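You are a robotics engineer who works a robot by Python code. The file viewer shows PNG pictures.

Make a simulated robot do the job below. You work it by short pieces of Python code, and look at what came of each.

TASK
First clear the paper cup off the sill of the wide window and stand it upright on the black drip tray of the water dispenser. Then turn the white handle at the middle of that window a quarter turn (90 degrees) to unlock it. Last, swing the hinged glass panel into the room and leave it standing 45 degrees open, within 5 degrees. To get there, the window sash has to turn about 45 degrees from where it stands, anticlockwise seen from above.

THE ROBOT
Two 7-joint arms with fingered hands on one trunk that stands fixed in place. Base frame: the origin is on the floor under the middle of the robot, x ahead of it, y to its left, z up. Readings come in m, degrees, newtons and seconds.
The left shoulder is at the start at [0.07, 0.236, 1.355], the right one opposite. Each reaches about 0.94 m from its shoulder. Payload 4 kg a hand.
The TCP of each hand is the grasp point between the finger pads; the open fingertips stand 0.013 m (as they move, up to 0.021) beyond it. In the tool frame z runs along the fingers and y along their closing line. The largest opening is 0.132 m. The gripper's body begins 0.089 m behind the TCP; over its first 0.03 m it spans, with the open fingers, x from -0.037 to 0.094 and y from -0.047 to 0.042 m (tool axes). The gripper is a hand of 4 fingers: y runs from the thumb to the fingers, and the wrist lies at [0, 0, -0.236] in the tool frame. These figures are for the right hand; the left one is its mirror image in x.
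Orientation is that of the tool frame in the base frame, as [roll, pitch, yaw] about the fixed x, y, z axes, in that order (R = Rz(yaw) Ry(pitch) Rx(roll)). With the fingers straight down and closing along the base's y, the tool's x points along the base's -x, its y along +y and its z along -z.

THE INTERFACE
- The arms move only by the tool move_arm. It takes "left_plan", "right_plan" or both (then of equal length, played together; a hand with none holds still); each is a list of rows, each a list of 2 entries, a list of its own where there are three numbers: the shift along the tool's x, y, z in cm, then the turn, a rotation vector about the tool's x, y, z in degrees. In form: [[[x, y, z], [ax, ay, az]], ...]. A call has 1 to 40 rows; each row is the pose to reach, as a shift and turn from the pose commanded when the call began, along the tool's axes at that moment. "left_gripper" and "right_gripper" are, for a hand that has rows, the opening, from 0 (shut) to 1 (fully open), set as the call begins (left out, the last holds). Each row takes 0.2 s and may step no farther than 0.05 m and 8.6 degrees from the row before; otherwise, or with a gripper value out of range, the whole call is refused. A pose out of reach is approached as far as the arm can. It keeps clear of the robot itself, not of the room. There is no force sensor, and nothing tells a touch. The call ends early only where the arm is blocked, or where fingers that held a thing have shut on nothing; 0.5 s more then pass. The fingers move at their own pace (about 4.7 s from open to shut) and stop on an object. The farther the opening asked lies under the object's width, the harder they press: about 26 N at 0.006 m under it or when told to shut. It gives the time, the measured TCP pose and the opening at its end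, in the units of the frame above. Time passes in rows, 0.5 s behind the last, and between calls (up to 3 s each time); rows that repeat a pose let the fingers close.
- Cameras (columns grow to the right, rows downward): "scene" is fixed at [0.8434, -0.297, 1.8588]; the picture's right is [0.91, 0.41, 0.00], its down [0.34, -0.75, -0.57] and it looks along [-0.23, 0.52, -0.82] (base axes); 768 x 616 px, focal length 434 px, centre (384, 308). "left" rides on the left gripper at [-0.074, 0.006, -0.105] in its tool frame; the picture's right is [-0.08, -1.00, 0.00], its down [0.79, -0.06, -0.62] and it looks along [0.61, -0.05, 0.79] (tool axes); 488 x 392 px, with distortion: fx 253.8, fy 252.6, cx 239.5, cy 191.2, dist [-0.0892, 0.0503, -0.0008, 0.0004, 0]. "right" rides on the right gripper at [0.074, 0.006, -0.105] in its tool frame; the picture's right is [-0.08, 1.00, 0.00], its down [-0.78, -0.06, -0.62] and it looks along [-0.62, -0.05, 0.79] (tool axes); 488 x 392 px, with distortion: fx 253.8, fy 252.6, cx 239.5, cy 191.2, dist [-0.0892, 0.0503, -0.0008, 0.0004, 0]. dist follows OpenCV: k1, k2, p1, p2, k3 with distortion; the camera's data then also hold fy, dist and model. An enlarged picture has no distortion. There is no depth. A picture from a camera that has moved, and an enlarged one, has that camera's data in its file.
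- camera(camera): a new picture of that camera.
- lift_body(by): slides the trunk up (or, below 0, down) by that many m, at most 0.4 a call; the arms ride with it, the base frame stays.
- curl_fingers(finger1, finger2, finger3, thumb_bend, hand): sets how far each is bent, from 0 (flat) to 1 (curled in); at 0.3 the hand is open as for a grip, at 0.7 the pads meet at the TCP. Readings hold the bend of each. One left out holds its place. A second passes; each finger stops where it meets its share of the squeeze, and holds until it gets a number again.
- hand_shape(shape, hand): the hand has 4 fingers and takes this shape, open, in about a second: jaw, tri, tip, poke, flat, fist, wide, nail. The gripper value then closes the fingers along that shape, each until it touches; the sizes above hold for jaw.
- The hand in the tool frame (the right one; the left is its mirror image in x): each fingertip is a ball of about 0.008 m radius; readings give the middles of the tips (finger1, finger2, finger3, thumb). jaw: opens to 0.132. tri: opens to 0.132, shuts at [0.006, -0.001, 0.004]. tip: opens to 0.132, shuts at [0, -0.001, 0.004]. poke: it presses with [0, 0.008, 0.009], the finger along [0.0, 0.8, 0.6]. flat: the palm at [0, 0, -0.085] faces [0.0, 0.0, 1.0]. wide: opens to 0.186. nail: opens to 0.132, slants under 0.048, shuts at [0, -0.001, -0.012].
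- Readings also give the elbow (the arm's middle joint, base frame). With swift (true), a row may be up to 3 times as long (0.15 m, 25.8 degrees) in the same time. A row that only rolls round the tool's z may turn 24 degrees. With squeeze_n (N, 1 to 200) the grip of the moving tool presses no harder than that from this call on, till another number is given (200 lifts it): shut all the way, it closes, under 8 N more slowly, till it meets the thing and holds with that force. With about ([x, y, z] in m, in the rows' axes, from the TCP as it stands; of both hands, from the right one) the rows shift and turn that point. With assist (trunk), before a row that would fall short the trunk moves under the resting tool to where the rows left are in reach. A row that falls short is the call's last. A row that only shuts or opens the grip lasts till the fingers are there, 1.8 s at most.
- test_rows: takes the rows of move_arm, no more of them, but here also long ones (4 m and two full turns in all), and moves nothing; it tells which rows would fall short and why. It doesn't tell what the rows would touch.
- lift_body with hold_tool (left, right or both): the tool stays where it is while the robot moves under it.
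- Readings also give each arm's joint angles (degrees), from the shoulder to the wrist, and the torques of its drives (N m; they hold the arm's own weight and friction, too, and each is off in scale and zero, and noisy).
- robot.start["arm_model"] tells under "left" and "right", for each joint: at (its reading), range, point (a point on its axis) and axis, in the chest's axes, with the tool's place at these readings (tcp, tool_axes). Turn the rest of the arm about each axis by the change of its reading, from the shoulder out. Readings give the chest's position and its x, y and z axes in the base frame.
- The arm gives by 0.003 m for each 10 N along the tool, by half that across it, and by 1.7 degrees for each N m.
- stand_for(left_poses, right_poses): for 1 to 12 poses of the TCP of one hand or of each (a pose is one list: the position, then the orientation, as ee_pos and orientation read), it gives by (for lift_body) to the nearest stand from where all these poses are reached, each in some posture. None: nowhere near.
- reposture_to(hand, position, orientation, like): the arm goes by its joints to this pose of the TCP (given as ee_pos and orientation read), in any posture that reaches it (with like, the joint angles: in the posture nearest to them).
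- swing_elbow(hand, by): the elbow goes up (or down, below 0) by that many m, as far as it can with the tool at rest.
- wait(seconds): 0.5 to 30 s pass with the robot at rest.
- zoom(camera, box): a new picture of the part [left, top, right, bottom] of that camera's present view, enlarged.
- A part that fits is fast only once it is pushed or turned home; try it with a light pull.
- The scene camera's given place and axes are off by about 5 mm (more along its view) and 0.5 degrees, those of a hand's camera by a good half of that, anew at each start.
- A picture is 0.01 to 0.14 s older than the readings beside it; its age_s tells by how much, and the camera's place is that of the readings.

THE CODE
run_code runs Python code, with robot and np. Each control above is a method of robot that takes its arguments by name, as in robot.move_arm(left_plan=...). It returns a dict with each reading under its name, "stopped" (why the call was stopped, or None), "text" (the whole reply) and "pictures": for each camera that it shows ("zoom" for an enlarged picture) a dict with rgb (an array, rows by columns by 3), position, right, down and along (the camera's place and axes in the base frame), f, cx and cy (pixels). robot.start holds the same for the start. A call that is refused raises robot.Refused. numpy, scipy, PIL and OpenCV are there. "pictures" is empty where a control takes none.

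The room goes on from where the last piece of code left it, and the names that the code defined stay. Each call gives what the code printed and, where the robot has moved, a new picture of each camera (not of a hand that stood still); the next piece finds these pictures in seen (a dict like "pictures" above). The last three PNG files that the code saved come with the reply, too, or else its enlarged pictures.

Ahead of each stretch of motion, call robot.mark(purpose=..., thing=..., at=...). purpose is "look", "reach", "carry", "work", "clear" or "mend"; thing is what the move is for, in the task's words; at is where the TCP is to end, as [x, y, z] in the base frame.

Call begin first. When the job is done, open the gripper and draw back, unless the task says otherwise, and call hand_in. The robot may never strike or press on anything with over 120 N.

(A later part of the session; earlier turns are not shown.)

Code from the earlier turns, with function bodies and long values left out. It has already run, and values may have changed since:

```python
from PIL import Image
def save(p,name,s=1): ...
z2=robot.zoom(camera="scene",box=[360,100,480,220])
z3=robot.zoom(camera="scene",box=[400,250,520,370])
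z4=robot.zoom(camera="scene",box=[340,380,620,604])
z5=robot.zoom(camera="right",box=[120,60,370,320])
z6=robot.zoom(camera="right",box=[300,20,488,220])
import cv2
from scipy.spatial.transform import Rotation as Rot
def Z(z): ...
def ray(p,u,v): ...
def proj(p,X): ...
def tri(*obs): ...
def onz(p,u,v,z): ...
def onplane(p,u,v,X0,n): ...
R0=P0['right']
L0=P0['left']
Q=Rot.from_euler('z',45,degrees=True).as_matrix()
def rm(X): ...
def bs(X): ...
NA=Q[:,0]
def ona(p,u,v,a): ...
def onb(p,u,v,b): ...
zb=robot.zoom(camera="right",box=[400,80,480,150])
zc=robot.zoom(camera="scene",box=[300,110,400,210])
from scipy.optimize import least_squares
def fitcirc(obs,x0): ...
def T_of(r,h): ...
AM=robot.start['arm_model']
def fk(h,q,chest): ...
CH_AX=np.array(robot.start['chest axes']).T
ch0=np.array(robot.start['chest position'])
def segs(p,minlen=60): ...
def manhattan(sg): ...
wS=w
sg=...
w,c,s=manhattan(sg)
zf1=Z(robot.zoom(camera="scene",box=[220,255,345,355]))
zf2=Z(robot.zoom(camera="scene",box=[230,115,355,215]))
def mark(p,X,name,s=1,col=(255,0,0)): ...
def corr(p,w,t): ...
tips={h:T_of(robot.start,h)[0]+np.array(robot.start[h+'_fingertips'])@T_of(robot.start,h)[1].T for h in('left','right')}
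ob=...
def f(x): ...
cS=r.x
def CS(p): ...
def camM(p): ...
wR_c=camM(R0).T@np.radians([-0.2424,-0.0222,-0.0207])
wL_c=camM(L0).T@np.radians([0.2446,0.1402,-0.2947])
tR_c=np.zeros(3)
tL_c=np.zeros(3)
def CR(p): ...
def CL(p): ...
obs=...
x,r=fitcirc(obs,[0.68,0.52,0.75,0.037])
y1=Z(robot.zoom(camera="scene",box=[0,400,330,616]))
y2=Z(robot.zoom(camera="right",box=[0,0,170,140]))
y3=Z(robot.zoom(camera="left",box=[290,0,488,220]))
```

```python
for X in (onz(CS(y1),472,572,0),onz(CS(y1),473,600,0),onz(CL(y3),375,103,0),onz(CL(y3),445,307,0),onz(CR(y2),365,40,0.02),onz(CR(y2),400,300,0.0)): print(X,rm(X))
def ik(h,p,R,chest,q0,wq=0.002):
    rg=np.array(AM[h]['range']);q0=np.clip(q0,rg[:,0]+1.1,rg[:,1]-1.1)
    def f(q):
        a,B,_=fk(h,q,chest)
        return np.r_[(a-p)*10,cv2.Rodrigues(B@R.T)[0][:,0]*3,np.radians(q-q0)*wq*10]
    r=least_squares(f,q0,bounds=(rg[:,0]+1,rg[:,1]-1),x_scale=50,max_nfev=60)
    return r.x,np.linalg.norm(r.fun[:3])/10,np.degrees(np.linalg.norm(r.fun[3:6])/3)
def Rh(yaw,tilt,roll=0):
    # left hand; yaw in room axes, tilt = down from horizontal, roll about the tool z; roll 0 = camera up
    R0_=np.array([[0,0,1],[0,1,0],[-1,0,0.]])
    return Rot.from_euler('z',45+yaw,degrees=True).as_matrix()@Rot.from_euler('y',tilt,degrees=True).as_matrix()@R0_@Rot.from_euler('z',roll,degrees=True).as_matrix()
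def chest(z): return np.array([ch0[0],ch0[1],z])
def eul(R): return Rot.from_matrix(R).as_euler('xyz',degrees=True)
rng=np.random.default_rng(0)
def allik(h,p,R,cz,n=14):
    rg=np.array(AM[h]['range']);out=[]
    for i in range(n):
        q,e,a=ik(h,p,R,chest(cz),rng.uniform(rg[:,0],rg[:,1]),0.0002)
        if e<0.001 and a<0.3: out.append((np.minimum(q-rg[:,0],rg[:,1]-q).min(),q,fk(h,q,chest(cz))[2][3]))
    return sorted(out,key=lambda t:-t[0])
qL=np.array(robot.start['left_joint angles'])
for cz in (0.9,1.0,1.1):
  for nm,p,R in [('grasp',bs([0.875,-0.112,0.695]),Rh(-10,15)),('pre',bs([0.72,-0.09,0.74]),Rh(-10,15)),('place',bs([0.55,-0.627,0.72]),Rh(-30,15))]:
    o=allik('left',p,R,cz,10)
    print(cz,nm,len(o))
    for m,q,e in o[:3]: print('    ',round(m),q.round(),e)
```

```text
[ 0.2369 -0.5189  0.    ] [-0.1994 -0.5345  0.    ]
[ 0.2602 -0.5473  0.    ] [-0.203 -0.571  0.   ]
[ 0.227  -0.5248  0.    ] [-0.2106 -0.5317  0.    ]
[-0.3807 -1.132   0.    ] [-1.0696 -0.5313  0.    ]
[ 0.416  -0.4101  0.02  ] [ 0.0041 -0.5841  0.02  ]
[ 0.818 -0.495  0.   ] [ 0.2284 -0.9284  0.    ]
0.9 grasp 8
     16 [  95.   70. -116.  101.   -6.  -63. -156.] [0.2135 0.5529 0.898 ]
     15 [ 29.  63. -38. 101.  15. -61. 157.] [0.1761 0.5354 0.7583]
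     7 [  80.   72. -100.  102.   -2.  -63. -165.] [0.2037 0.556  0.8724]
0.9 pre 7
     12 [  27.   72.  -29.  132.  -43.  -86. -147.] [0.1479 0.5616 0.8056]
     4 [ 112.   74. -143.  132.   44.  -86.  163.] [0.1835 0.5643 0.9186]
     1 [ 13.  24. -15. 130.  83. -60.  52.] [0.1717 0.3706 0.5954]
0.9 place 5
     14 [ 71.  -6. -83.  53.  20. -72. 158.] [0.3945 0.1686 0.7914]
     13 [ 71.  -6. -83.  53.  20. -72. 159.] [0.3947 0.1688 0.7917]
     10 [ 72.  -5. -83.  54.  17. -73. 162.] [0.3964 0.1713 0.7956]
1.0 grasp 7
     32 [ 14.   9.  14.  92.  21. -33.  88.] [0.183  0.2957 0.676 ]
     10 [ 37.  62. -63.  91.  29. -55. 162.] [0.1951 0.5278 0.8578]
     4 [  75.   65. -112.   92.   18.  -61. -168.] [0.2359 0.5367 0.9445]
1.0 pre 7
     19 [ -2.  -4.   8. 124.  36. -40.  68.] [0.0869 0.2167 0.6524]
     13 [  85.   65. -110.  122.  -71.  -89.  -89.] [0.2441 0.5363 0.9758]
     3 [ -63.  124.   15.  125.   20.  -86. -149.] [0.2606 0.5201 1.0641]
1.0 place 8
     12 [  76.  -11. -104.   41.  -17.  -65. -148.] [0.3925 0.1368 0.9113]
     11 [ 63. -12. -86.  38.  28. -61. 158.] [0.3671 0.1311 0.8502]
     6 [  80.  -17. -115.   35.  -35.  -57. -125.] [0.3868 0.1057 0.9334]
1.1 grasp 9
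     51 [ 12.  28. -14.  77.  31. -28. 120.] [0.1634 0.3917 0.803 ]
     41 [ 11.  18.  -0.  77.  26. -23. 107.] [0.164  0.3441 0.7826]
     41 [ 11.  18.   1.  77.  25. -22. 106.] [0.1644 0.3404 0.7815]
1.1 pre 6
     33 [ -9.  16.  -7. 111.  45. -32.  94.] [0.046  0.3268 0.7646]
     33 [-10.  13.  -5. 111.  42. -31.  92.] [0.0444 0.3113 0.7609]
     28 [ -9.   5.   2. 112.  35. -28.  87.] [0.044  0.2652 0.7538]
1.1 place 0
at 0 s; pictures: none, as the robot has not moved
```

```python
def rodr(ax,th):
    K=np.array([[0,-ax[2],ax[1]],[ax[2],0,-ax[0]],[-ax[1],ax[0],0]])
    return np.eye(3)+np.sin(th)[:,None,None]*K+(1-np.cos(th))[:,None,None]*(K@K)
def fkb(h,q,cz):
    m=AM[h];n=len(q);R=np.tile(CH_AX,(n,1,1));t=np.tile(chest(0)+[0.0028,0.0022,-0.0008],(n,1));t[:,2]+=cz;P=[];A=[]
    for i in range(7):
        ax=np.array(m['axis'][i]);ax/=np.linalg.norm(ax);pt=np.array(m['point'][i])
        P.append(R@pt+t);A.append(R@ax)
        Ri=rodr(ax,np.radians(q[:,i]-m['at'][i]))
        t=t+np.einsum('nij,nj->ni',R,pt-Ri@pt);R=R@Ri
    return R@np.array(m['tcp'])+t,R@np.array(m['tool_axes']).T,np.stack(P,1),np.stack(A,1)
def jac(p,P,A): return np.concatenate([np.cross(A,p[:,None]-P),A*0.3],2).transpose(0,2,1)
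def ikb(h,pd,Rd,cz,q,it=60):
    rg=np.array(AM[h]['range']);q=q.copy()
    for k in range(it):
        p,R,P,A=fkb(h,q,cz)
        e=np.concatenate([pd-p,0.3*Rot.from_matrix(Rd@R.transpose(0,2,1)).as_rotvec()],1)
        J=jac(p,P,A);dq=np.einsum('nji,nj->ni',J,np.linalg.solve(J@J.transpose(0,2,1)+1e-4*np.eye(6),e[...,None])[...,0])
        dq*=np.minimum(1,0.5/(np.abs(dq).max(1,keepdims=True)+1e-12));q=np.clip(q+np.degrees(dq),rg[:,0],rg[:,1])
    return q,np.linalg.norm(e,axis=1),P
def manifold(h,p,R,cz,n=300):
    rg=np.array(AM[h]['range']);q,e,P=ikb(h,p,R,cz,rng.uniform(rg[:,0],rg[:,1],(n,7)),40);ok=e<5e-4
    q=q[ok];return q,np.minimum(q-rg[:,0],rg[:,1]-q).min(1),P[ok]
def show(h,p,R,cz,n=300,sep=35,k=5):
    q,m,P=manifold(h,p,R,cz,n);ch=[]
    for i in np.argsort(-m):
        if all(np.abs(q[i]-q[j]).max()>sep for j in ch): ch.append(i)
    for i in ch[:k]: print('     m%3d'%m[i],q[i].round().astype(int),'elb',P[i,3].round(2))
print(rm(onz(CR(y2),345,268,0)))
for cz in (0.95,1.02):
 for tl in (12,25):
  for nm,p,R in [('pre',bs([0.74,-0.09,0.74]),Rh(-12,tl)),('grasp',bs([0.875,-0.112,0.695]),Rh(-12,tl)),('mid',bs([0.5,-0.36,0.78]),Rh(-55,tl)),('prepl',bs([0.42,-0.57,0.75]),Rh(-35,tl)),('place',bs([0.55,-0.627,0.72]),Rh(-30,tl))]:
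    print(cz,tl,nm);show('left',p,R,cz,k=4)
```

```text
[ 0.1219 -0.9402  0.    ]
0.95 12 pre
     m 19 [  2  40 -19 125  63 -55  91] elb [0.11 0.45 0.68]
     m 17 [  1   2   8 126  35 -46  70] elb [0.11 0.25 0.6 ]
     m 16 [ -50  121   11  127    6  -82 -141] elb [0.24 0.53 1.05]
     m 12 [ 111   61 -135  124  -70  -83  -82] elb [0.26 0.53 1.  ]
0.95 12 grasp
     m 46 [ 12  41 -15  97  29 -46 123] elb [0.16 0.46 0.7 ]
     m 31 [ 14   9  16  98  18 -36  87] elb [0.19 0.3  0.63]
     m 15 [ 34  65 -56  97  29 -55 157] elb [0.18 0.54 0.82]
     m 10 [  99   65 -136   98   15  -62 -159] elb [0.24 0.54 0.95]
0.95 12 mid
     m 13 [  82   44 -117  130   58  -69  138] elb [0.34 0.46 0.9 ]
     m 13 [ 49  44 -80 131  53 -64 117] elb [0.28 0.45 0.77]
     m 12 [ 19  27 -45 131  40 -59  95] elb [0.2  0.37 0.65]
     m 12 [  0  -9 -19 132  18 -54  69] elb [0.1  0.17 0.61]
0.95 12 prepl
     m 20 [  76   -2  -92   80  -31  -92 -145] elb [0.41 0.19 0.87]
     m 18 [  75   -4 -106   77   47  -92  151] elb [0.4  0.18 0.85]
     m  8 [  80  -10  -90   69  -75  -88 -103] elb [0.4  0.14 0.89]
     m  3 [ 44 -19 -67  67  81 -47  85] elb [0.3  0.1  0.73]
0.95 12 place
     m 14 [  79   -8 -101   49  -17  -70 -151] elb [0.4  0.16 0.88]
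     m 12 [ 65 -10 -86  45  34 -65 151] elb [0.38 0.15 0.81]
     m  5 [  87  -18 -118   40  -45  -56 -114] elb [0.39 0.11 0.92]
     m  1 [ 56 -21 -58  34  53 -41 116] elb [0.34 0.09 0.79]
0.95 25 pre
     m 18 [ 10  43 -19 125  65 -76  88] elb [0.15 0.47 0.7 ]
     m 18 [ 14   1   6 125  64 -63  41] elb [0.19 0.25 0.62]
     m 18 [  20   64  -16  125  -64  -76 -140] elb [0.16 0.55 0.81]
     m 18 [-47 126  27 126 -60 -60 -85] elb [0.25 0.51 1.07]
0.95 25 grasp
     m 45 [ 16  26   4  99  14 -59 109] elb [0.19 0.39 0.66]
     m 27 [  98   68 -119   98  -23  -53 -142] elb [0.23 0.55 0.96]
     m 27 [ 23   5  20  98  23 -54  74] elb [0.23 0.28 0.64]
     m 16 [ 19  52 -16  99  -4 -60 155] elb [0.17 0.51 0.75]
0.95 25 mid
     m 14 [  81   42  -79  129  -69  -64 -122] elb [0.35 0.45 0.91]
     m 14 [ 26  14 -44 129  69 -79  58] elb [0.24 0.3  0.65]
     m 13 [ 113   36 -117  130  -53  -58 -107] elb [0.35 0.42 1.05]
     m 13 [ 23  17 -19 131 -45 -79 156] elb [0.23 0.33 0.65]
0.95 25 prepl
     m 20 [ 67  -2 -84  81  27 -92 151] elb [0.39 0.19 0.82]
     m 19 [  68   -3  -71   79  -42  -92 -152] elb [0.4  0.19 0.83]
     m 15 [ 66  -8 -88  74  64 -90 119] elb [0.38 0.16 0.81]
     m  6 [  74   -9  -72   69  -77  -87 -117] elb [0.4  0.15 0.87]
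0.95 25 place
     m 15 [  78   -8  -84   47  -28  -67 -156] elb [0.41 0.16 0.88]
     m 14 [ 66  -9 -72  49  16 -70 154] elb [0.39 0.16 0.82]
     m  6 [  89  -16 -107   37  -51  -48 -121] elb [0.4  0.11 0.93]
     m  4 [ 59 -18 -56  41  44 -58 118] elb [0.36 0.1  0.8 ]
1.02 12 pre
     m 26 [ -3  39 -21 118  58 -45 102] elb [0.09 0.44 0.74]
     m 24 [ -6   3   8 120  30 -35  81] elb [0.07 0.26 0.67]
     m  8 [ 17  59 -56 116  76 -56 115] elb [0.15 0.52 0.83]
     m  7 [ 100   51 -138  116  -76  -88  -64] elb [0.31 0.5  1.04]
1.02 12 grasp
     m 54 [  9  32 -10  89  30 -34 117] elb [0.15 0.41 0.73]
     m 26 [ 22  54 -45  88  37 -45 145] elb [0.18 0.5  0.82]
     m 21 [ 15  -1  26  90  10 -24  80] elb [0.19 0.24 0.69]
     m 11 [  86   59 -135   90   25  -62 -160] elb [0.27 0.52 0.98]
1.02 12 mid
     m 20 [ 55  43 -98 124  62 -56 122] elb [0.29 0.45 0.86]
     m 19 [ 25  37 -62 125  47 -50 108] elb [0.21 0.42 0.76]
     m 17 [ -1  10 -27 126  22 -43  87] elb [0.09 0.28 0.67]
     m  1 [  92   28 -146  122   83  -68  142] elb [0.39 0.39 1.  ]
1.02 12 prepl
     m 19 [  75   -4 -104   75  -13  -89 -151] elb [0.4  0.18 0.92]
     m 16 [  69   -6 -111   70   49  -87  155] elb [0.39 0.17 0.89]
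     m  8 [  81  -15 -106   63  -69  -80  -95] elb [0.4  0.12 0.96]
     m  7 [ 54 -12 -94  60  76 -67 115] elb [0.34 0.13 0.82]
1.02 12 place
     m 10 [  72  -13 -106   38   -4  -65 -157] elb [0.39 0.13 0.91]
     m  7 [ 61 -15 -91  31  30 -58 162] elb [0.36 0.12 0.86]
     m  1 [  78  -22 -124   28  -34  -54 -119] elb [0.37 0.08 0.93]
1.02 25 pre
     m 23 [ -1  32 -10 121  48 -63  96] elb [0.1  0.42 0.72]
     m 22 [  6  61 -31 122  40 -71 136] elb [0.12 0.53 0.84]
     m 21 [  94   75 -121  122  -24  -73 -136] elb [0.19 0.57 1.01]
     m 16 [  5  -7  14 122  36 -53  61] elb [0.13 0.21 0.68]
1.02 25 grasp
     m 51 [ 12  29  -2  92  16 -50 116] elb [0.17 0.41 0.73]
     m 25 [  88   65 -120   93   -9  -54 -146] elb [0.24 0.54 1.  ]
     m 23 [ 20   0  25  92  16 -43  75] elb [0.22 0.25 0.7 ]
     m 20 [ 17  52 -25  93   9 -54 152] elb [0.17 0.5  0.81]
1.02 25 mid
     m 16 [  3  -1 -24 127  29 -64  70] elb [0.12 0.22 0.67]
     m 16 [ 103   39 -123  127  -27  -66 -132] elb [0.36 0.43 1.07]
     m 16 [ 15  25 -39 127  23 -67 106] elb [0.18 0.36 0.71]
     m 16 [ 33  42 -56 128   9 -69 142] elb [0.24 0.45 0.8 ]
1.02 25 prepl
     m 20 [  68   -2  -83   75  -32  -87 -150] elb [0.39 0.19 0.89]
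     m 19 [ 62  -3 -91  75  37 -86 149] elb [0.38 0.19 0.86]
     m 13 [  77  -10  -90   66  -69  -76 -109] elb [0.4  0.15 0.95]
     m 12 [ 55 -10 -84  66  68 -77 113] elb [0.35 0.14 0.83]
1.02 25 place
     m 11 [  74  -12  -93   38  -23  -61 -153] elb [0.39 0.14 0.93]
     m 11 [ 63 -12 -76  40  16 -63 160] elb [0.37 0.14 0.87]
     m  0 [  82  -22 -119   26  -45  -41 -118] elb [0.38 0.08 0.96]
at 0 s; pictures: none, as the robot has not moved
```

```python
HINGE=np.array([0.925,-0.29,0]);HUB=np.array([0.88,0.32,1.04])
def hpose(p0,R0_,turn,swing):
    Rt=Rot.from_rotvec(-NA*np.radians(turn)).as_matrix()
    p=bs(HUB)+Rt@(p0-bs(HUB));R=Rt@R0_
    Rs=Rot.from_euler('z',swing,degrees=True).as_matrix()
    return bs(HINGE)+Rs@(p-bs(HINGE)),Rs@R
for cz in (1.1,1.3,1.44):
 for tl,rl in ((15,0),(15,180)):
  print('==',cz,tl,rl)
  for tu,sw in((0,0),(90,0),(90,25),(90,46)):
    p,R=hpose(bs(HUB+[0.008,0,-0.065]),Rh(0,tl,rl),tu,sw);print(' ',tu,sw,p);show('left',p,R,cz,n=200,k=3,sep=45)
```

```text
== 1.1 15 0
  0 0 [0.4016 0.8542 0.975 ]
     m 42 [ 53  20  90 101 -42 -72  66] elb [0.32 0.38 0.91]
     m 41 [ 82  19  89 101  35 -73 -27] elb [0.39 0.38 1.05]
     m 36 [ -1  37  72 100 -48 -44 133] elb [0.08 0.47 0.84]
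  90 0 [0.4476 0.8082 1.04  ]
     m 42 [ -17   42   69  102  -37  -18 -129] elb [0.01 0.49 0.87]
     m 26 [ 61 120 -91 102  27 -14 -81] elb [-0.06  0.55  1.17]
     m 24 [ 93  18 103 103 -11 -91  87] elb [0.39 0.37 1.11]
  90 25 [0.3343 0.6006 1.04  ]
  90 46 [0.3149 0.4025 1.04  ]
== 1.1 15 180
  0 0 [0.4016 0.8542 0.975 ]
     m 42 [  54   19   91  101  -39  -72 -118] elb [0.33 0.38 0.91]
     m 40 [-25  45  69 101 -37 -35 -30] elb [-0.01  0.5   0.89]
     m 36 [ 90  21  91 100  47 -70 134] elb [0.39 0.39 1.1 ]
  90 0 [0.4476 0.8082 1.04  ]
     m 42 [-17  42  69 102 -37 -18  51] elb [0.02 0.49 0.87]
     m 26 [ 59 120 -90 102  27 -14  99] elb [-0.05  0.55  1.17]
     m 24 [ 93  18 102 103  -8 -91 -95] elb [0.39 0.37 1.11]
  90 25 [0.3343 0.6006 1.04  ]
  90 46 [0.3149 0.4025 1.04  ]
== 1.3 15 0
  0 0 [0.4016 0.8542 0.975 ]
     m 49 [-16  28  56  87 -17 -19 122] elb [0.01 0.42 1.01]
     m 37 [ 43  15 107  84 -45 -50  54] elb [0.29 0.36 1.05]
     m 28 [ -27  102  -52   84   43  -39 -144] elb [0.11 0.58 1.34]
  90 0 [0.4476 0.8082 1.04  ]
     m 36 [ -29   37   46   89   -5    3 -135] elb [-0.04  0.46  1.06]
     m 23 [  56   95 -122   82   61  -22  -79] elb [0.06 0.59 1.29]
     m 21 [ 88  33 126  87  30 -90  26] elb [0.35 0.45 1.27]
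  90 25 [0.3343 0.6006 1.04  ]
     m  5 [ -45   30    5  132   70  -22 -166] elb [-0.12  0.41  1.07]
     m  3 [ 57 -20 137 131 -78 -24 162] elb [0.34 0.14 1.1 ]
  90 46 [0.3149 0.4025 1.04  ]
     m  2 [-24 -14 -21 133  82  19 155] elb [-0.04  0.14  0.98]
== 1.3 15 180
  0 0 [0.4016 0.8542 0.975 ]
     m 50 [-15  27  57  87 -19 -20 -60] elb [0.01 0.42 1.01]
     m 45 [ 35  98 -99  85  38 -33  24] elb [0.06 0.59 1.31]
     m 42 [-12 100 -62  85  41 -37  32] elb [0.09 0.58 1.33]
  90 0 [0.4476 0.8082 1.04  ]
     m 50 [-16  28  57  88 -24   0  31] elb [0.01 0.42 1.01]
     m 23 [  58   96 -123   82   60  -21  101] elb [0.06 0.59 1.29]
     m 20 [ 12  95 -83  81  64 -25 104] elb [0.08 0.59 1.3 ]
  90 25 [0.3343 0.6006 1.04  ]
     m 12 [-45  29   7 132  68 -21  13] elb [-0.12  0.41  1.06]
     m 10 [-31 -10  33 134  22 -15   4] elb [-0.08  0.2   0.99]
     m  3 [ 58 -18 139 131 -80 -24 -18] elb [0.35 0.15 1.1 ]
  90 46 [0.3149 0.4025 1.04  ]
     m  5 [-26 -17 -19 133  77  20 -26] elb [-0.04  0.12  0.99]
== 1.44 15 0
  0 0 [0.4016 0.8542 0.975 ]
     m 51 [-13  29  42  64  -5   1 120] elb [0.03 0.43 1.15]
     m 40 [ 27  17 106  58 -43 -26  51] elb [0.21 0.37 1.15]
     m 30 [  33   75 -115   58   44  -37 -141] elb [0.13 0.56 1.33]
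  90 0 [0.4476 0.8082 1.04  ]
     m 43 [ -23   41   20   65   17   20 -127] elb [0.   0.48 1.19]
     m 31 [-18  62 -26  57  52   2 -91] elb [0.04 0.54 1.26]
     m 18 [  8  70 -81  51  66 -20 -71] elb [0.1  0.55 1.29]
  90 25 [0.3343 0.6006 1.04  ]
     m 17 [ -37   24   -3  106   67   -8 -152] elb [-0.09  0.38  1.17]
     m  6 [ 47 -17 140 105 -77 -13 146] elb [0.3  0.16 1.19]
  90 46 [0.3149 0.4025 1.04  ]
== 1.44 15 180
  0 0 [0.4016 0.8542 0.975 ]
     m 52 [-14  29  42  64  -4   1 -59] elb [0.03 0.43 1.15]
     m 45 [-20  66 -29  60  38 -17   7] elb [0.05 0.55 1.28]
     m 40 [  27   17  107   58  -43  -26 -129] elb [0.21 0.37 1.15]
  90 0 [0.4476 0.8082 1.04  ]
     m 51 [-12  28  47  65 -16  20  23] elb [0.03 0.42 1.15]
     m 42 [-23  55  -7  60  42  10  77] elb [0.02 0.52 1.24]
     m 25 [ 16  20  93  54 -59  -7 -23] elb [0.16 0.39 1.14]
  90 25 [0.3343 0.6006 1.04  ]
     m 29 [-36  10  11 108  50  -1  22] elb [-0.1   0.3   1.15]
     m  4 [ 48 -15 142 104 -79 -14 -34] elb [0.31 0.16 1.19]
     m  1 [-20 -21  47 111   5   8   1] elb [-0.02  0.13  1.12]
  90 46 [0.3149 0.4025 1.04  ]
     m  3 [-24 -16 -10 106  81  19   3] elb [-0.03  0.14  1.12]
at 0 s; pictures: none, as the robot has not moved
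```

```python
import time
t0=time.time()
for rl in (0,180):
 for tl in (20,30,40):
  for yw in (0,15,30):
   s=''
   for cz in (1.3,1.42):
    p,R=hpose(bs(HUB+[0.008,0,-0.065]),Rh(yw,tl,rl),90,47)
    q,m,P=manifold('left',p,R,cz,100);ok=P[:,3,1]>0.22
    if ok.any():
        i=np.argmax(np.where(ok,m,-9));s+=' | %.2f m%2d %s'%(cz,m[i],q[i].round().astype(int))
    else: s+=' | %.2f none'%cz
   print(rl,tl,yw,s)
print(time.time()-t0)
```

```text
0 20 0  | 1.30 none | 1.42 none
0 20 15  | 1.30 none | 1.42 none
0 20 30  | 1.30 none | 1.42 none
0 30 0  | 1.30 none | 1.42 none
0 30 15  | 1.30 none | 1.42 none
0 30 30  | 1.30 none | 1.42 none
0 40 0  | 1.30 m 1 [-39  12 -32 143  81  10 164] | 1.42 none
0 40 15  | 1.30 none | 1.42 m 1 [ -39   12  -28  128   80   -2 -171]
0 40 30  | 1.30 none | 1.42 m 3 [ -46    1  -16  138   62  -14 -169]
180 20 0  | 1.30 none | 1.42 none
180 20 15  | 1.30 none | 1.42 none
180 20 30  | 1.30 none | 1.42 none
180 30 0  | 1.30 m 0 [-32   1 -31 139  84  13 -21] | 1.42 m 0 [-32   0 -24 115  84  13   3]
180 30 15  | 1.30 none | 1.42 m 0 [-33   2 -26 126  84  -1   1]
180 30 30  | 1.30 none | 1.42 m 2 [-34   0 -22 137  82 -16  -2]
180 40 0  | 1.30 m 0 [-40   9 -30 143  78  10 -16] | 1.42 m13 [-40   2 -20 119  71  14   5]
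180 40 15  | 1.30 none | 1.42 m14 [-44   0 -18 130  65   1   7]
180 40 30  | 1.30 none | 1.42 m 6 [-41  13 -26 138  78 -16  13]
1.1904633045196533
at 0 s; pictures: none, as the robot has not moved
```

```python
for tl in (40,45,50,55):
  for yw in (0,10):
   s=''
   for cz in (1.40,1.45):
    p,R=hpose(bs(HUB+[0.008,0,-0.07]),Rh(yw,tl,180),90,47)
    q,m,P=manifold('left',p,R,cz,300);ok=P[:,3,1]>0.22
    if ok.any():
        i=np.argmax(np.where(ok,m,-9));s+=' | %.2f m%2d %s'%(cz,m[i],q[i].round().astype(int))
   print(tl,yw,s)
from scipy.spatial.transform import Slerp, RotationSpline
from scipy.interpolate import CubicSpline, PchipInterpolator
def sample(fn,dmax=0.04,amax=7.0,nmin=3,ease=0.25):
    u=np.linspace(0,1,300);PR=[fn(x) for x in u]
    c=[0]
    for (p0,R0_),(p1,R1) in zip(PR[:-1],PR[1:]):
        c.append(c[-1]+max(np.linalg.norm(p1-p0)/dmax,np.degrees(Rot.from_matrix(R1@R0_.T).magnitude())/amax)+1e-9)
    c=np.array(c);n=max(nmin,int(np.ceil(c[-1]/(1-ease))))
    t=np.linspace(0,1,1001);v=np.clip(np.minimum(t,1-t)/max(ease,1e-6),0,1);s=np.cumsum(v);s/=s[-1]
    return [fn(float(np.interp(np.interp(k/n,t,s)*c[-1],c,u))) for k in range(1,n+1)]
def through(keys,**kw):
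    Ps=np.array([k[0] for k in keys]);Rs=Rot.from_matrix(np.array([k[1] for k in keys]))
    d=np.r_[0,np.cumsum([np.linalg.norm(Ps[i+1]-Ps[i])+0.2*(Rs[i+1]*Rs[i].inv()).magnitude()+1e-6 for i in range(len(Ps)-1)])];d/=d[-1]
    cp=PchipInterpolator(d,rm(Ps));sl=Slerp(d,Rs)
    return sample(lambda x:(bs(cp(x)),sl(min(max(x,0),1)).as_matrix()),**kw)
def rows(path,p0,R0_):
    return [[(R0_.T@(p-p0)*100).round(3).tolist(),Rot.from_matrix(R0_.T@R).as_rotvec(degrees=True).round(3).tolist()] for p,R in path]
def simq(h,path,q0,cz):
    q=np.array([q0],float);out=[]
    for p,R in path:
        q,e,P=ikb(h,p,R,cz,q,25);out.append((q[0].copy(),e[0],P[0]))
    return out
pR,RR=T_of(robot.start,'right');pL,RL=T_of(robot.start,'left')
dz=-0.39
Rpark=Rot.from_euler('z',58,degrees=True).as_matrix()@Rot.from_euler('y',-24,degrees=True).as_matrix()@np.diag([-1.,1,-1])
wpark=bs([0.10,-0.75,1.01]);ppark=wpark+0.236*Rpark[:,2];print(ppark,rm(ppark))
up=np.array([0,0,-dz])
pathR=through([(pR,RR),(ppark+up,Rpark)])
for q,e,P in simq('right',pathR,robot.start['right_joint angles'],ch0[2])[::3]: print(q.round(),round(e,4),P[3],rm(P[5]))
pathL=through([(pL,RL),(bs([0.76,-0.088,0.745])+up,Rh(-12,20))])
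for q,e,P in simq('left',pathL,qL,ch0[2])[::2]: print(q.round(),round(e,4),P[3])
print(robot.test_rows(left_plan=rows(pathL,pL,RL)))
print(robot.test_rows(right_plan=rows(pathR,pR,RR)))
```

```text
40 0  | 1.40 m15 [-41   1 -20 123  68  13   1] | 1.45 m17 [-39  -1 -16 113  67  16   9]
40 10  | 1.40 m14 [-43   1 -20 130  67   4   2] | 1.45 m16 [-40   2 -19 120  68   6  11]
45 0  | 1.40 m18 [-45   2 -17 125  61  14   3] | 1.45 m21 [-42   1 -16 114  63  16  10]
45 10  | 1.40 m13 [-45   8 -21 131  67   3   7] | 1.45 m21 [-44   3 -17 121  62   7  14]
50 0  | 1.40 m18 [-47  10 -19 126  64  12   7] | 1.45 m21 [-44   6 -16 115  61  16  13]
50 10  | 1.40 m13 [-46  15 -24 131  69   3  12] | 1.45 m20 [-45  11 -19 121  64   6  18]
55 0  | 1.40 m17 [-49  16 -20 126  64  11  11] | 1.45 m20 [-46  14 -20 115  64  14  17]
55 10  | 1.40 m13 [-48  23 -26 130  71   3  17] | 1.45 m18 [-47  16 -21 121  63   7  23]
[ 0.6519 -0.3782  0.7944] [ 0.1935 -0.7284  0.7944]
[118.   3. -98.  89. -84.  27.  85.] 0.0 [ 0.3838 -0.2226  1.5103] [ 0.3766 -0.3068  1.4285]
[ 118.   15. -100.   98.  -81.   23.   73.] 0.0 [ 0.3782 -0.2955  1.5095] [ 0.3316 -0.3705  1.4267]
[ 119.   33. -105.  103.  -76.   19.   47.] 0.0 [ 0.345  -0.3977  1.4964] [ 0.2595 -0.4773  1.4215]
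[ 120.   47. -111.   97.  -72.   20.   14.] 0.0 [ 0.302  -0.4666  1.4746] [ 0.1888 -0.5905  1.4138]
[ 121.   52. -117.   81.  -69.   28.  -20.] 0.0 [ 0.2831 -0.4902  1.4606] [ 0.124  -0.7044  1.4044]
[ 120.   51. -121.   71.  -69.   35.  -33.] 0.0 [ 0.2888 -0.4859  1.4594] [ 0.0998 -0.7501  1.4003]
[  15.  122.    2.  143.  -73.   32. -126.] 0.0 [0.0555 0.531  1.5402]
[  15.  121.    1.  143.  -72.   24. -123.] 0.0 [0.0577 0.5363 1.5318]
[  12.  118.    0.  143.  -69.    8. -117.] 0.0 [0.0693 0.5443 1.5183]
[   4.  116.    2.  142.  -66.  -12. -111.] 0.0 [0.0938 0.5493 1.5075]
[ -11.  116.    6.  139.  -60.  -32. -106.] 0.0 [0.1332 0.5474 1.5006]
[ -29.  120.   13.  133.  -52.  -51. -101.] 0.0 [0.1878 0.5344 1.4948]
[-44. 125.  18. 126. -48. -63. -95.] 0.0 [0.2387 0.5155 1.4822]
[-49. 127.  21. 123. -47. -67. -92.] 0.0 [0.2551 0.509  1.4736]
{'stopped': None, 'text': 'every row is in reach\nleft fingertips at the last pose, as now bent (base frame): [[0.568, 0.544, 1.157], [0.561, 0.539, 1.135], [0.555, 0.535, 1.114], [0.642, 0.413, 1.135]]', 'every row is in reach': '', 'left fingertips at the last pose, as now bent (base frame)': [[0.568, 0.544, 1.157], [0.561, 0.539, 1.135], [0.555, 0.535, 1.114], [0.642, 0.413, 1.135]], 'pictures': {}}
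{'stopped': None, 'text': 'every row is in reach\nright fingertips at the last pose, as now bent (base frame): [[0.578, -0.356, 1.172], [0.589, -0.338, 1.182], [0.6, -0.32, 1.191], [0.715, -0.417, 1.183]]', 'every row is in reach': '', 'right fingertips at the last pose, as now bent (base frame)': [[0.578, -0.356, 1.172], [0.589, -0.338, 1.182], [0.6, -0.32, 1.191], [0.715, -0.417, 1.183]], 'pictures': {}}
at 0 s; pictures: scene
```

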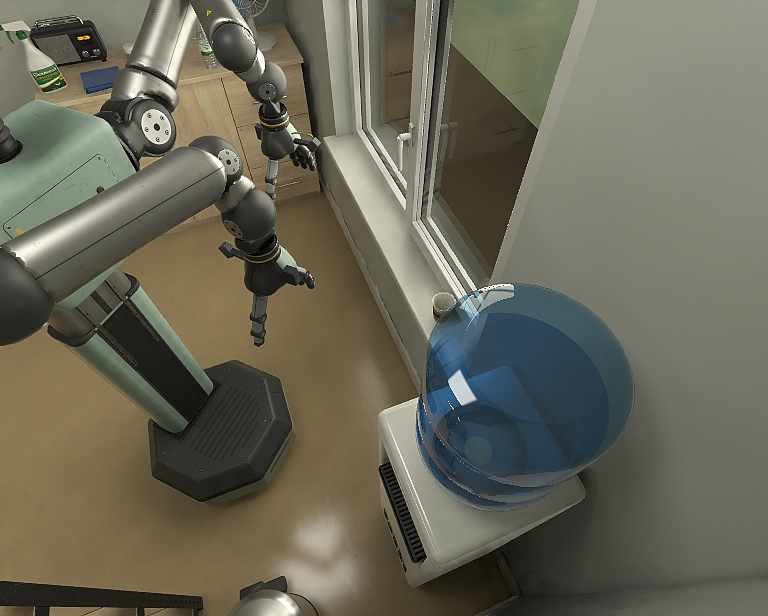

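```python
CZ=ch0[2]+dz
def jpath(h,q0,q1,cz,n=9):
    q=np.array(q0)+np.linspace(0,1,n)[:,None]*(np.array(q1)-np.array(q0));p,R,P,A=fkb(h,q,cz)
    for i in range(n): print('  tcp',rm(p[i]).round(3),'dir',rm(R[i][:,2]).round(2),'wr',rm(P[i,5]).round(2),'elb',rm(P[i,3]).round(2))
qR=np.array(robot.start['right_joint angles'])
for rl in (-90,180):
    Rp=Rh(-22,12,rl);pp=bs([0.0,-0.60,0.93])+0.236*Rp[:,2];print(rl,rm(pp),rm(Rp[:,0]))
    q,m,P=manifold('right',pp,Rp,CZ,600);ok=np.where((np.abs(P[:,3,1]+0.27)<0.03))[0]
    for i in ok[np.argsort(-m[ok])][:6]: print(round(m[i]),q[i].round(),P[i,3])
    if rl==-90: qpark=q[ok[np.argmax(m[ok])]];ppark,Rpark=pp,Rp;jpath('right',qR,qpark,CZ)
ppre,Rpre=bs([0.76,-0.088,0.745]),Rh(-12,20)
q,e,P=ikb('left',ppre,Rpre,CZ,np.array([[94,70,-121,122,-30,-73,-130.]]));print(q,e);qpre=q[0]
jpath('left',qL,qpre,CZ)
```

```text
-90 [ 0.214  -0.6865  0.8809] [-0.3746 -0.9272 -0.    ]
Traceback (most recent call last):
  File "code14", line 11, in <module>
    if rl==-90: qpark=q[ok[np.argmax(m[ok])]];ppark,Rpark=pp,Rp;jpath('right',qR,qpark,CZ)
                           ~~~~~~~~~^^^^^^^
ValueError: attempt to get argmax of an empty sequence
at 0 s; pictures: none, as the robot has not moved
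```

```python
for rl in (-90,-135,180):
  for tl,wz in ((0,0.92),(12,0.93),(0,0.85)):
    Rp=Rh(-22,tl,rl);pp=bs([0.0,-0.60,wz])+0.236*Rp[:,2];print(rl,tl,rm(pp),rm(Rp[:,0]))
    show('right',pp,Rp,CZ,500,25,6)
ppre,Rpre=bs([0.76,-0.088,0.745]),Rh(-12,20)
q,e,P=ikb('left',ppre,Rpre,CZ,np.array([[94,70,-121,122,-30,-73,-130.]]));print(q,e);qpre=q[0]
jpath('left',qL,qpre,CZ)
```

```text
-90 0 [ 0.2188 -0.6884  0.92  ] [-0.3746 -0.9272 -0.    ]
     m 25 [  16   32   26  119  -58  -17 -120] elb [ 0.18 -0.43  0.7 ]
     m 24 [-21 122 -14 120  44 -13 -80] elb [ 0.17 -0.53  1.12]
     m 23 [   5   56   14  120  -31  -10 -110] elb [ 0.12 -0.53  0.78]
     m 23 [-11  98  -4 121  17  -8 -91] elb [ 0.11 -0.58  1.  ]
     m 22 [ 20  90 -29 121   8  -8 -94] elb [ 0.1  -0.58  0.96]
     m 22 [ 45  90 -54 121   8  -8 -94] elb [ 0.1  -0.58  0.96]
-90 12 [ 0.214  -0.6865  0.8809] [-0.3746 -0.9272 -0.    ]
     m 25 [  14   48   18  119  -56  -17 -108] elb [ 0.15 -0.5   0.75]
     m 23 [-16 122 -14 121  27 -10 -75] elb [ 0.15 -0.53  1.13]
     m 23 [ -1  79   6 121 -21  -9 -95] elb [ 0.1  -0.58  0.9 ]
     m 22 [-26  89  24 121 -10  -8 -90] elb [ 0.1  -0.58  0.96]
     m 22 [ 120   90 -124  121   -9   -8  -90] elb [ 0.1  -0.58  0.96]
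     m 22 [ 94  90 -97 121  -9  -8 -90] elb [ 0.1  -0.58  0.96]
-90 0 [ 0.2188 -0.6884  0.85  ] [-0.3746 -0.9272 -0.    ]
     m 27 [   9   26   27  116  -54  -14 -132] elb [ 0.15 -0.4   0.66]
     m 27 [-38 114  -3 117  47 -11 -90] elb [ 0.18 -0.55  1.06]
     m 26 [  -1   47   14  118  -28   -7 -122] elb [ 0.1  -0.49  0.73]
     m 25 [  95   87 -118  118   22   -6 -100] elb [ 0.12 -0.58  0.95]
     m 25 [  68   87  -90  118   20   -6 -101] elb [ 0.12 -0.58  0.94]
     m 25 [  43   87  -64  118   19   -6 -102] elb [ 0.11 -0.58  0.94]
-135 0 [ 0.2188 -0.6884  0.92  ] [-0.2649 -0.6556  0.7071]
     m 23 [ -17  113  -10  120   34  -11 -129] elb [ 0.14 -0.56  1.08]
     m 23 [  -1   70    8  121  -14   -8 -149] elb [ 0.1  -0.56  0.85]
     m 22 [  10   90  -19  121    9   -8 -139] elb [ 0.1  -0.58  0.96]
     m 22 [  37   90  -45  121    8   -8 -139] elb [ 0.1  -0.58  0.96]
     m 22 [  62   90  -71  121    8   -8 -139] elb [ 0.1  -0.58  0.96]
     m 22 [  87   90  -96  121    8   -8 -140] elb [ 0.1  -0.58  0.96]
-135 12 [ 0.214  -0.6865  0.8809] [-0.1286 -0.7107  0.6917]
     m 23 [   6   64   11  120  -38  -12 -147] elb [ 0.12 -0.55  0.82]
     m 23 [ -16  123  -14  121   28  -10 -120] elb [ 0.15 -0.53  1.13]
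     m 22 [  -8   87    7  121  -12   -8 -136] elb [ 0.1  -0.58  0.94]
     m 22 [ -36   89   33  121   -9   -8 -135] elb [ 0.1  -0.58  0.96]
     m 22 [ 114   90 -117  121   -9   -8 -135] elb [ 0.1  -0.58  0.96]
     m 22 [  88   90  -92  121   -9   -8 -135] elb [ 0.1  -0.58  0.96]
-135 0 [ 0.2188 -0.6884  0.85  ] [-0.2649 -0.6556  0.7071]
     m 27 [ -38  115   -4  117   48  -11 -135] elb [ 0.19 -0.55  1.06]
     m 25 [  95   87 -118  118   22   -6 -145] elb [ 0.12 -0.58  0.95]
     m 25 [  69   87  -91  118   20   -6 -146] elb [ 0.12 -0.58  0.95]
     m 24 [  36   87  -57  118   18   -6 -147] elb [ 0.11 -0.58  0.94]
     m 23 [  12   85  -31  118   15   -5 -148] elb [ 0.11 -0.58  0.92]
     m 19 [  -5   76   -6  118    4   -5 -153] elb [ 0.1  -0.57  0.87]
180 0 [ 0.2188 -0.6884  0.92  ] [0. 0. 1.]
     m 23 [ 18  30  28 118 -61 -18 149] elb [ 0.19 -0.42  0.69]
     m 13 [  6  53  16 120 -34 -11 158] elb [ 0.13 -0.51  0.76]
     m  7 [ -28  137  -21  118   61  -18 -165] elb [ 0.21 -0.48  1.17]
     m  3 [ -4  76   6 121  -8  -8 169] elb [ 0.1  -0.57  0.88]
     m  0 [ 114  -21  133  119  -50 -115   12] elb [ 0.38 -0.13  1.08]
180 12 [ 0.214  -0.6865  0.8809] [ 0.1928 -0.0779  0.9781]
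     m 13 [ 18  39  23 118 -67 -20 158] elb [ 0.18 -0.46  0.72]
     m 11 [ -22  134  -19  120   41  -13 -160] elb [ 0.19 -0.49  1.17]
     m  4 [  8  61  13 120 -42 -13 167] elb [ 0.12 -0.54  0.81]
     m  3 [ 142   17  143  117   76  -24 -149] elb [ 0.29 -0.35  1.2 ]
     m  1 [ -11  111   -9  121   15   -8 -170] elb [ 0.13 -0.56  1.08]
     m  0 [  53  -21   47  119   50 -114  -16] elb [ 0.35 -0.13  0.78]
180 0 [ 0.2188 -0.6884  0.85  ] [0. 0. 1.]
     m 28 [ 10  25  28 116 -55 -14 137] elb [ 0.15 -0.39  0.66]
     m 22 [ -2  50  12 118 -25  -6 150] elb [ 0.1  -0.51  0.75]
     m 10 [ -5  75  -5 118   4  -5 162] elb [ 0.1  -0.57  0.87]
     m  4 [ 18  85 -37 118  16  -5 167] elb [ 0.11 -0.58  0.93]
     m  3 [ 41  87 -62 118  19  -6 168] elb [ 0.11 -0.58  0.94]
     m  3 [ 66  87 -88 118  20  -6 169] elb [ 0.12 -0.58  0.94]
[[ 104.4265   77.4367 -123.5398  123.8321  -27.2388  -72.7913 -137.8673]] [0.]
  tcp [0.483 0.053 0.799] dir [ 0. -0. -1.] wr [0.48 0.05 1.04] elb [0.41 0.34 1.15]
  tcp [0.532 0.029 0.781] dir [ 0.11 -0.2  -0.97] wr [0.5  0.08 1.01] elb [0.41 0.37 1.11]
  tcp [0.578 0.003 0.764] dir [ 0.23 -0.34 -0.91] wr [0.52 0.08 0.98] elb [0.42 0.38 1.07]
  tcp [ 0.619 -0.023  0.749] dir [ 0.36 -0.44 -0.83] wr [0.54 0.08 0.94] elb [0.43 0.38 1.03]
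  tcp [ 0.655 -0.05   0.736] dir [ 0.48 -0.47 -0.74] wr [0.54 0.06 0.91] elb [0.45 0.38 0.99]
  tcp [ 0.685 -0.074  0.726] dir [ 0.59 -0.46 -0.66] wr [0.55 0.04 0.88] elb [0.47 0.36 0.97]
  tcp [ 0.711 -0.091  0.722] dir [ 0.71 -0.41 -0.58] wr [0.54 0.01 0.86] elb [0.49 0.33 0.96]
  tcp [ 0.735 -0.097  0.726] dir [ 0.82 -0.32 -0.48] wr [ 0.54 -0.02  0.84] elb [0.51 0.31 0.96]
  tcp [ 0.76  -0.088  0.745] dir [ 0.92 -0.2  -0.34] wr [ 0.54 -0.04  0.83] elb [0.53 0.28 0.97]
at 0 s; pictures: none, as the robot has not moved
```

```python
def body(h,q,cz):
    p,R,P,A=fkb(h,np.atleast_2d(q),cz);sg=1 if h=='right' else -1
    pts=[P[:,1]+(P[:,3]-P[:,1])*s for s in(.5,.75,1)]+[P[:,3]+(P[:,4]-P[:,3])*s for s in(.33,.66,1)]+[P[:,5]]
    rad=[.06,.06,.07,.055,.055,.055,.055]
    for l,r in(([0,0,-.18],.05),([0,0,-.12],.055),([.08*sg,0,-.11],.03),([0,.06,-.04],.04),([0,.074,0],.032),([0,-.06,-.04],.025),([0,-.076,0],.012)):
        pts.append(p+R@np.array(l));rad.append(r)
    return np.stack(pts,1),np.array(rad)
def boxd(X,lo,hi):
    d=np.maximum(np.array(lo)-X,X-np.array(hi));return np.linalg.norm(np.maximum(d,0),axis=-1)+np.minimum(d.max(-1),0)
BOX={'rack':([-1.1,-1,0],[-0.2,-0.53,2]),'wallR':([-2,-2,0],[2,-0.95,3]),'disp':([0.49,-0.79,0],[0.85,-0.47,0.98]),'bottle':([0.52,-0.77,0.98],[0.82,-0.49,1.42])}
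carry=through([(bs([0.875,-0.112,0.695]),Rh(-12,20)),(bs([0.75,-0.12,0.76]),Rh(-15,20)),(bs([0.47,-0.36,0.76]),Rh(-50,20)),(bs([0.41,-0.55,0.75]),Rh(-38,20)),(bs([0.55,-0.627,0.72]),Rh(-30,20))])
sq=simq('left',carry,qpre,CZ)
for q,e,P in sq[::3]: print(q.round(),round(e,4),P[3])
LB,Lr=body('left',np.array([s[0] for s in sq[len(sq)//2::2]]),CZ);Lr=np.tile(Lr,len(LB));LB=LB.reshape(-1,3)
camR_t=RR.T@(R0['position']-pR);camR_M=RR.T@camM(R0)
camL_t=RL.T@(L0['position']-pL);camL_M=RL.T@camM(L0)
tg=bs([[0.51,-0.51,0.66],[0.51,-0.75,0.66],[0.55,-0.53,0.87],[0.55,-0.73,0.87]])
def cost(q,full=False):
    qs=qR+np.linspace(0,1,7)[:,None]*(q-qR);B,r=body('right',qs,CZ);Br=rm(B)
    cl=np.array([(boxd(Br,*b)-r).min() for b in BOX.values()])
    dl=(np.linalg.norm(B[-1][:,None]-LB[None],axis=2)-r[:,None]-Lr[None]).min()
    p,R,_,_=fkb('right',q[None],CZ);cp=p[0]+R[0]@camR_t;c=(tg-cp)@(R[0]@camR_M)
    az=np.degrees(np.arctan2(c[:,0],c[:,2]));el=np.degrees(np.arctan2(c[:,1],c[:,2]))
    rg=np.array(AM['right']['range']);mg=np.minimum(q-rg[:,0],rg[:,1]-q)
    if full: return cl,dl,az,el,rm(cp),mg.min()
    return np.r_[np.maximum(0,0.10-cl)*100,max(0,0.10-dl)*100,np.maximum(0,np.abs(az)-21)/3,np.maximum(0,np.abs(el+4)-27)/3,np.maximum(0,10-mg)/3,(q-qR)/100,max(0,cp[2]-0.89)*30,max(0,abs(rm(cp)[1]+0.65)-0.12)*20]
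rg=np.array(AM['right']['range']);res=[]
for i in range(24):
    r=least_squares(cost,np.clip(qR+rng.normal(0,60,7),rg[:,0]+5,rg[:,1]-5),bounds=(rg[:,0],rg[:,1]),max_nfev=50,diff_step=1e-4);res.append((r.cost,r.x))
res.sort(key=lambda t:t[0])
for c,q in res[:10]: print(round(c,2),q.round(),cost(q,True))
```

```text
[ 103.   65. -134.   99.   -9.  -57. -143.] 0.0 [0.2411 0.5422 0.9802]
[ 106.   69. -133.  107.  -13.  -62. -143.] 0.0 [0.2213 0.5521 0.9843]
[ 105.   73. -121.  122.  -37.  -70. -130.] 0.0 [0.2005 0.5613 0.9811]
[  76.   73.  -89.  136.  -44.  -79. -133.] 0.0 [0.199  0.561  0.9324]
[  63.   62.  -79.  140.  -31.  -86. -151.] 0.0 [0.2445 0.5299 0.882 ]
[  65.   46.  -80.  134.  -32.  -86. -155.] 0.0 [0.314  0.4657 0.8568]
[  64.   24.  -79.  117.  -31.  -92. -159.] 0.0 [0.372  0.351  0.8245]
[  69.    2.  -83.   87.  -28.  -92. -157.] 0.0 [0.4003 0.2195 0.8445]
[  75.   -5.  -88.   63.  -23.  -78. -156.] 0.0 [0.4048 0.1784 0.874 ]
[  76.   -7.  -90.   50.  -20.  -70. -157.] 0.0 [0.404  0.1646 0.8816]
1.91 [-11. -11.  38. 100. -48.  45. 118.] (array([0.1   , 0.2615, 0.0998, 0.1223]), np.float64(0.10011947113316028), array([-14.687 ,   8.9874, -21.0463,  -3.5584]), array([23.1203, 10.7453,  2.1849, -5.5876]), array([-0.0077, -0.5528,  0.6905]), np.float64(11.97569743742977))
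2.2 [-15.  21.   1.  95. -19.  53.  79.] (array([0.102 , 0.3283, 0.0967, 0.1477]), np.float64(0.09891710730286932), array([-20.4518,   6.4355,  -9.0916,  10.7502]), array([ -6.4765,   3.7827, -28.8902, -18.6446]), array([ 0.0895, -0.4796,  0.675 ]), np.float64(43.90536866571775))
5.17 [ 115.   34. -137.   45.  -75.  100.    6.] (array([0.09  , 0.0955, 0.0775, 0.0993]), np.float64(0.09516219518872623), array([ -8.6862, -18.6382,  16.0729,   8.4713]), array([-13.2277,  14.6551,  -4.4191,  21.5772]), array([ 0.1357, -0.6589,  0.9387]), np.float64(9.14520115272056))
5.38 [  82.   34. -138.  134.  -41. -106.   31.] (array([0.0969, 0.3299, 0.0927, 0.1735]), np.float64(0.09534626740359683), array([  3.5836, -13.5929, -11.9859, -22.2974]), array([ 9.6316, -7.8218, 23.9548,  9.7978]), array([ 0.0685, -0.4019,  0.5826]), np.float64(8.990627909161617))
6.1 [ -4.  28. -21.  87. -22.  38. -16.] (array([0.0957, 0.3973, 0.0928, 0.1447]), np.float64(0.10146351993483904), array([  3.0894, -10.578 ,  20.6884,   9.178 ]), array([-9.4126, 14.297 , -2.1828, 12.645 ]), array([ 0.2064, -0.3895,  0.5026]), np.float64(50.93450245395182))
11.23 [ 160.   23. -139.  137.  -74.  -19.   -4.] (array([0.0962, 0.3386, 0.1294, 0.1682]), np.float64(0.08582437069694954), array([  4.1319,  -0.6639, -21.1185, -21.9479]), array([23.5596, -0.3779, 25.8615,  1.1209]), array([ 0.1086, -0.5373,  1.0233]), np.float64(6.529753931008372))
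11.23 [ 160.   23. -139.  137.  -74.  -19.   -4.] (array([0.0962, 0.3386, 0.1294, 0.1682]), np.float64(0.08582412419752464), array([  4.1319,  -0.6635, -21.1187, -21.9477]), array([23.5599, -0.3777, 25.8615,  1.121 ]), array([ 0.1086, -0.5373,  1.0233]), np.float64(6.528570899764389))
16.99 [161.  20.  62. 135.  46.  77.   5.] (array([0.0871, 0.4552, 0.1464, 0.1802]), np.float64(0.36526159191682445), array([11.0917,  3.8231, 21.9068, 15.3389]), array([ 7.6317, 18.8016, 16.6578, 25.5148]), array([-0.3458, -0.2808,  0.9211]), np.float64(8.70697403629569))
18.13 [ 161.   24. -134.  103.  -43.   38.   64.] (array([0.0937, 0.3932, 0.0937, 0.1305]), np.float64(0.08523926703520296), array([  1.4754, -21.2267,   4.8922, -17.3436]), array([-31.7625, -21.0902,  -7.963 ,  -0.094 ]), array([ 0.2317, -0.425 ,  1.0666]), np.float64(8.94574392619566))
18.32 [ 159.   24. -134.   99.  -45.   39.   54.] (array([0.0962, 0.3783, 0.0917, 0.1276]), np.float64(0.0840086418606138), array([  2.8081, -22.0912,   4.0414, -19.8277]), array([-31.9467, -23.6551,  -8.0869,  -2.0794]), array([ 0.235 , -0.4455,  1.0712]), np.float64(11.15577428927142))
at 0 s; pictures: none, as the robot has not moved
```

```python
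qn=np.array([-10,6,20,105,-35,42,105.])
def cost2(q):
    c=cost(q);info=cost(q,True)
    return np.r_[c[:-9],(q-qn)/40,(info[4][2]-0.73)*50,max(0,4-q[1])]
r=least_squares(cost2,qn,diff_step=1e-4);qpark=r.x;print(qpark.round(),cost(qpark,True))
jpath('right',qR,qpark,ch0[2])
B,rr=body('right',qR+np.linspace(0,1,15)[:,None]*(qpark-qR),ch0[2]);BL,rl_=body('left',qL,ch0[2])
print((np.linalg.norm(B[:,:,None]-BL[0][None,None],axis=3)-rr[:,None]-rl_[None]).min((1,2)))
```

```text
[-33.   4.  25. 117. -32.  36.  99.] (array([0.0995, 0.3324, 0.128 , 0.1633]), np.float64(0.09923333176269142), array([-21.0528,   2.9568, -20.9964,  -0.2747]), array([ -6.1732,  -7.2744, -29.2539, -26.9634]), array([-0.0043, -0.4678,  0.7268]), np.float64(26.687700086994752))
  tcp [ 0.38  -0.302  1.192] dir [ 0. -0. -1.] wr [ 0.38 -0.3   1.43] elb [ 0.12 -0.42  1.51]
  tcp [ 0.376 -0.153  1.167] dir [-0.03  0.46 -0.89] wr [ 0.38 -0.26  1.38] elb [ 0.14 -0.45  1.41]
  tcp [ 0.368 -0.055  1.216] dir [-0.03  0.82 -0.57] wr [ 0.38 -0.25  1.35] elb [ 0.14 -0.45  1.3 ]
  tcp [ 0.374 -0.038  1.296] dir [ 0.04  0.99 -0.13] wr [ 0.36 -0.27  1.33] elb [ 0.11 -0.43  1.2 ]
  tcp [ 0.389 -0.104  1.353] dir [0.21 0.93 0.31] wr [ 0.34 -0.32  1.28] elb [ 0.06 -0.4   1.11]
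  tcp [ 0.391 -0.224  1.349] dir [0.43 0.67 0.6 ] wr [ 0.29 -0.38  1.21] elb [-0.   -0.34  1.05]
  tcp [ 0.352 -0.357  1.282] dir [0.65 0.3  0.7 ] wr [ 0.2  -0.43  1.12] elb [-0.09 -0.27  1.01]
  tcp [ 0.256 -0.462  1.18 ] dir [ 0.78 -0.08  0.62] wr [ 0.07 -0.44  1.03] elb [-0.17 -0.2   1.01]
  tcp [ 0.11  -0.52   1.092] dir [ 0.82 -0.39  0.41] wr [-0.08 -0.43  0.99] elb [-0.26 -0.13  1.05]
[ 0.2043  0.1131  0.0393 -0.0038  0.0126  0.0231  0.0523  0.1038  0.1385
  0.1857  0.2432  0.3089  0.3767  0.4473  0.5199]
at 0 s; pictures: none, as the robot has not moved
```

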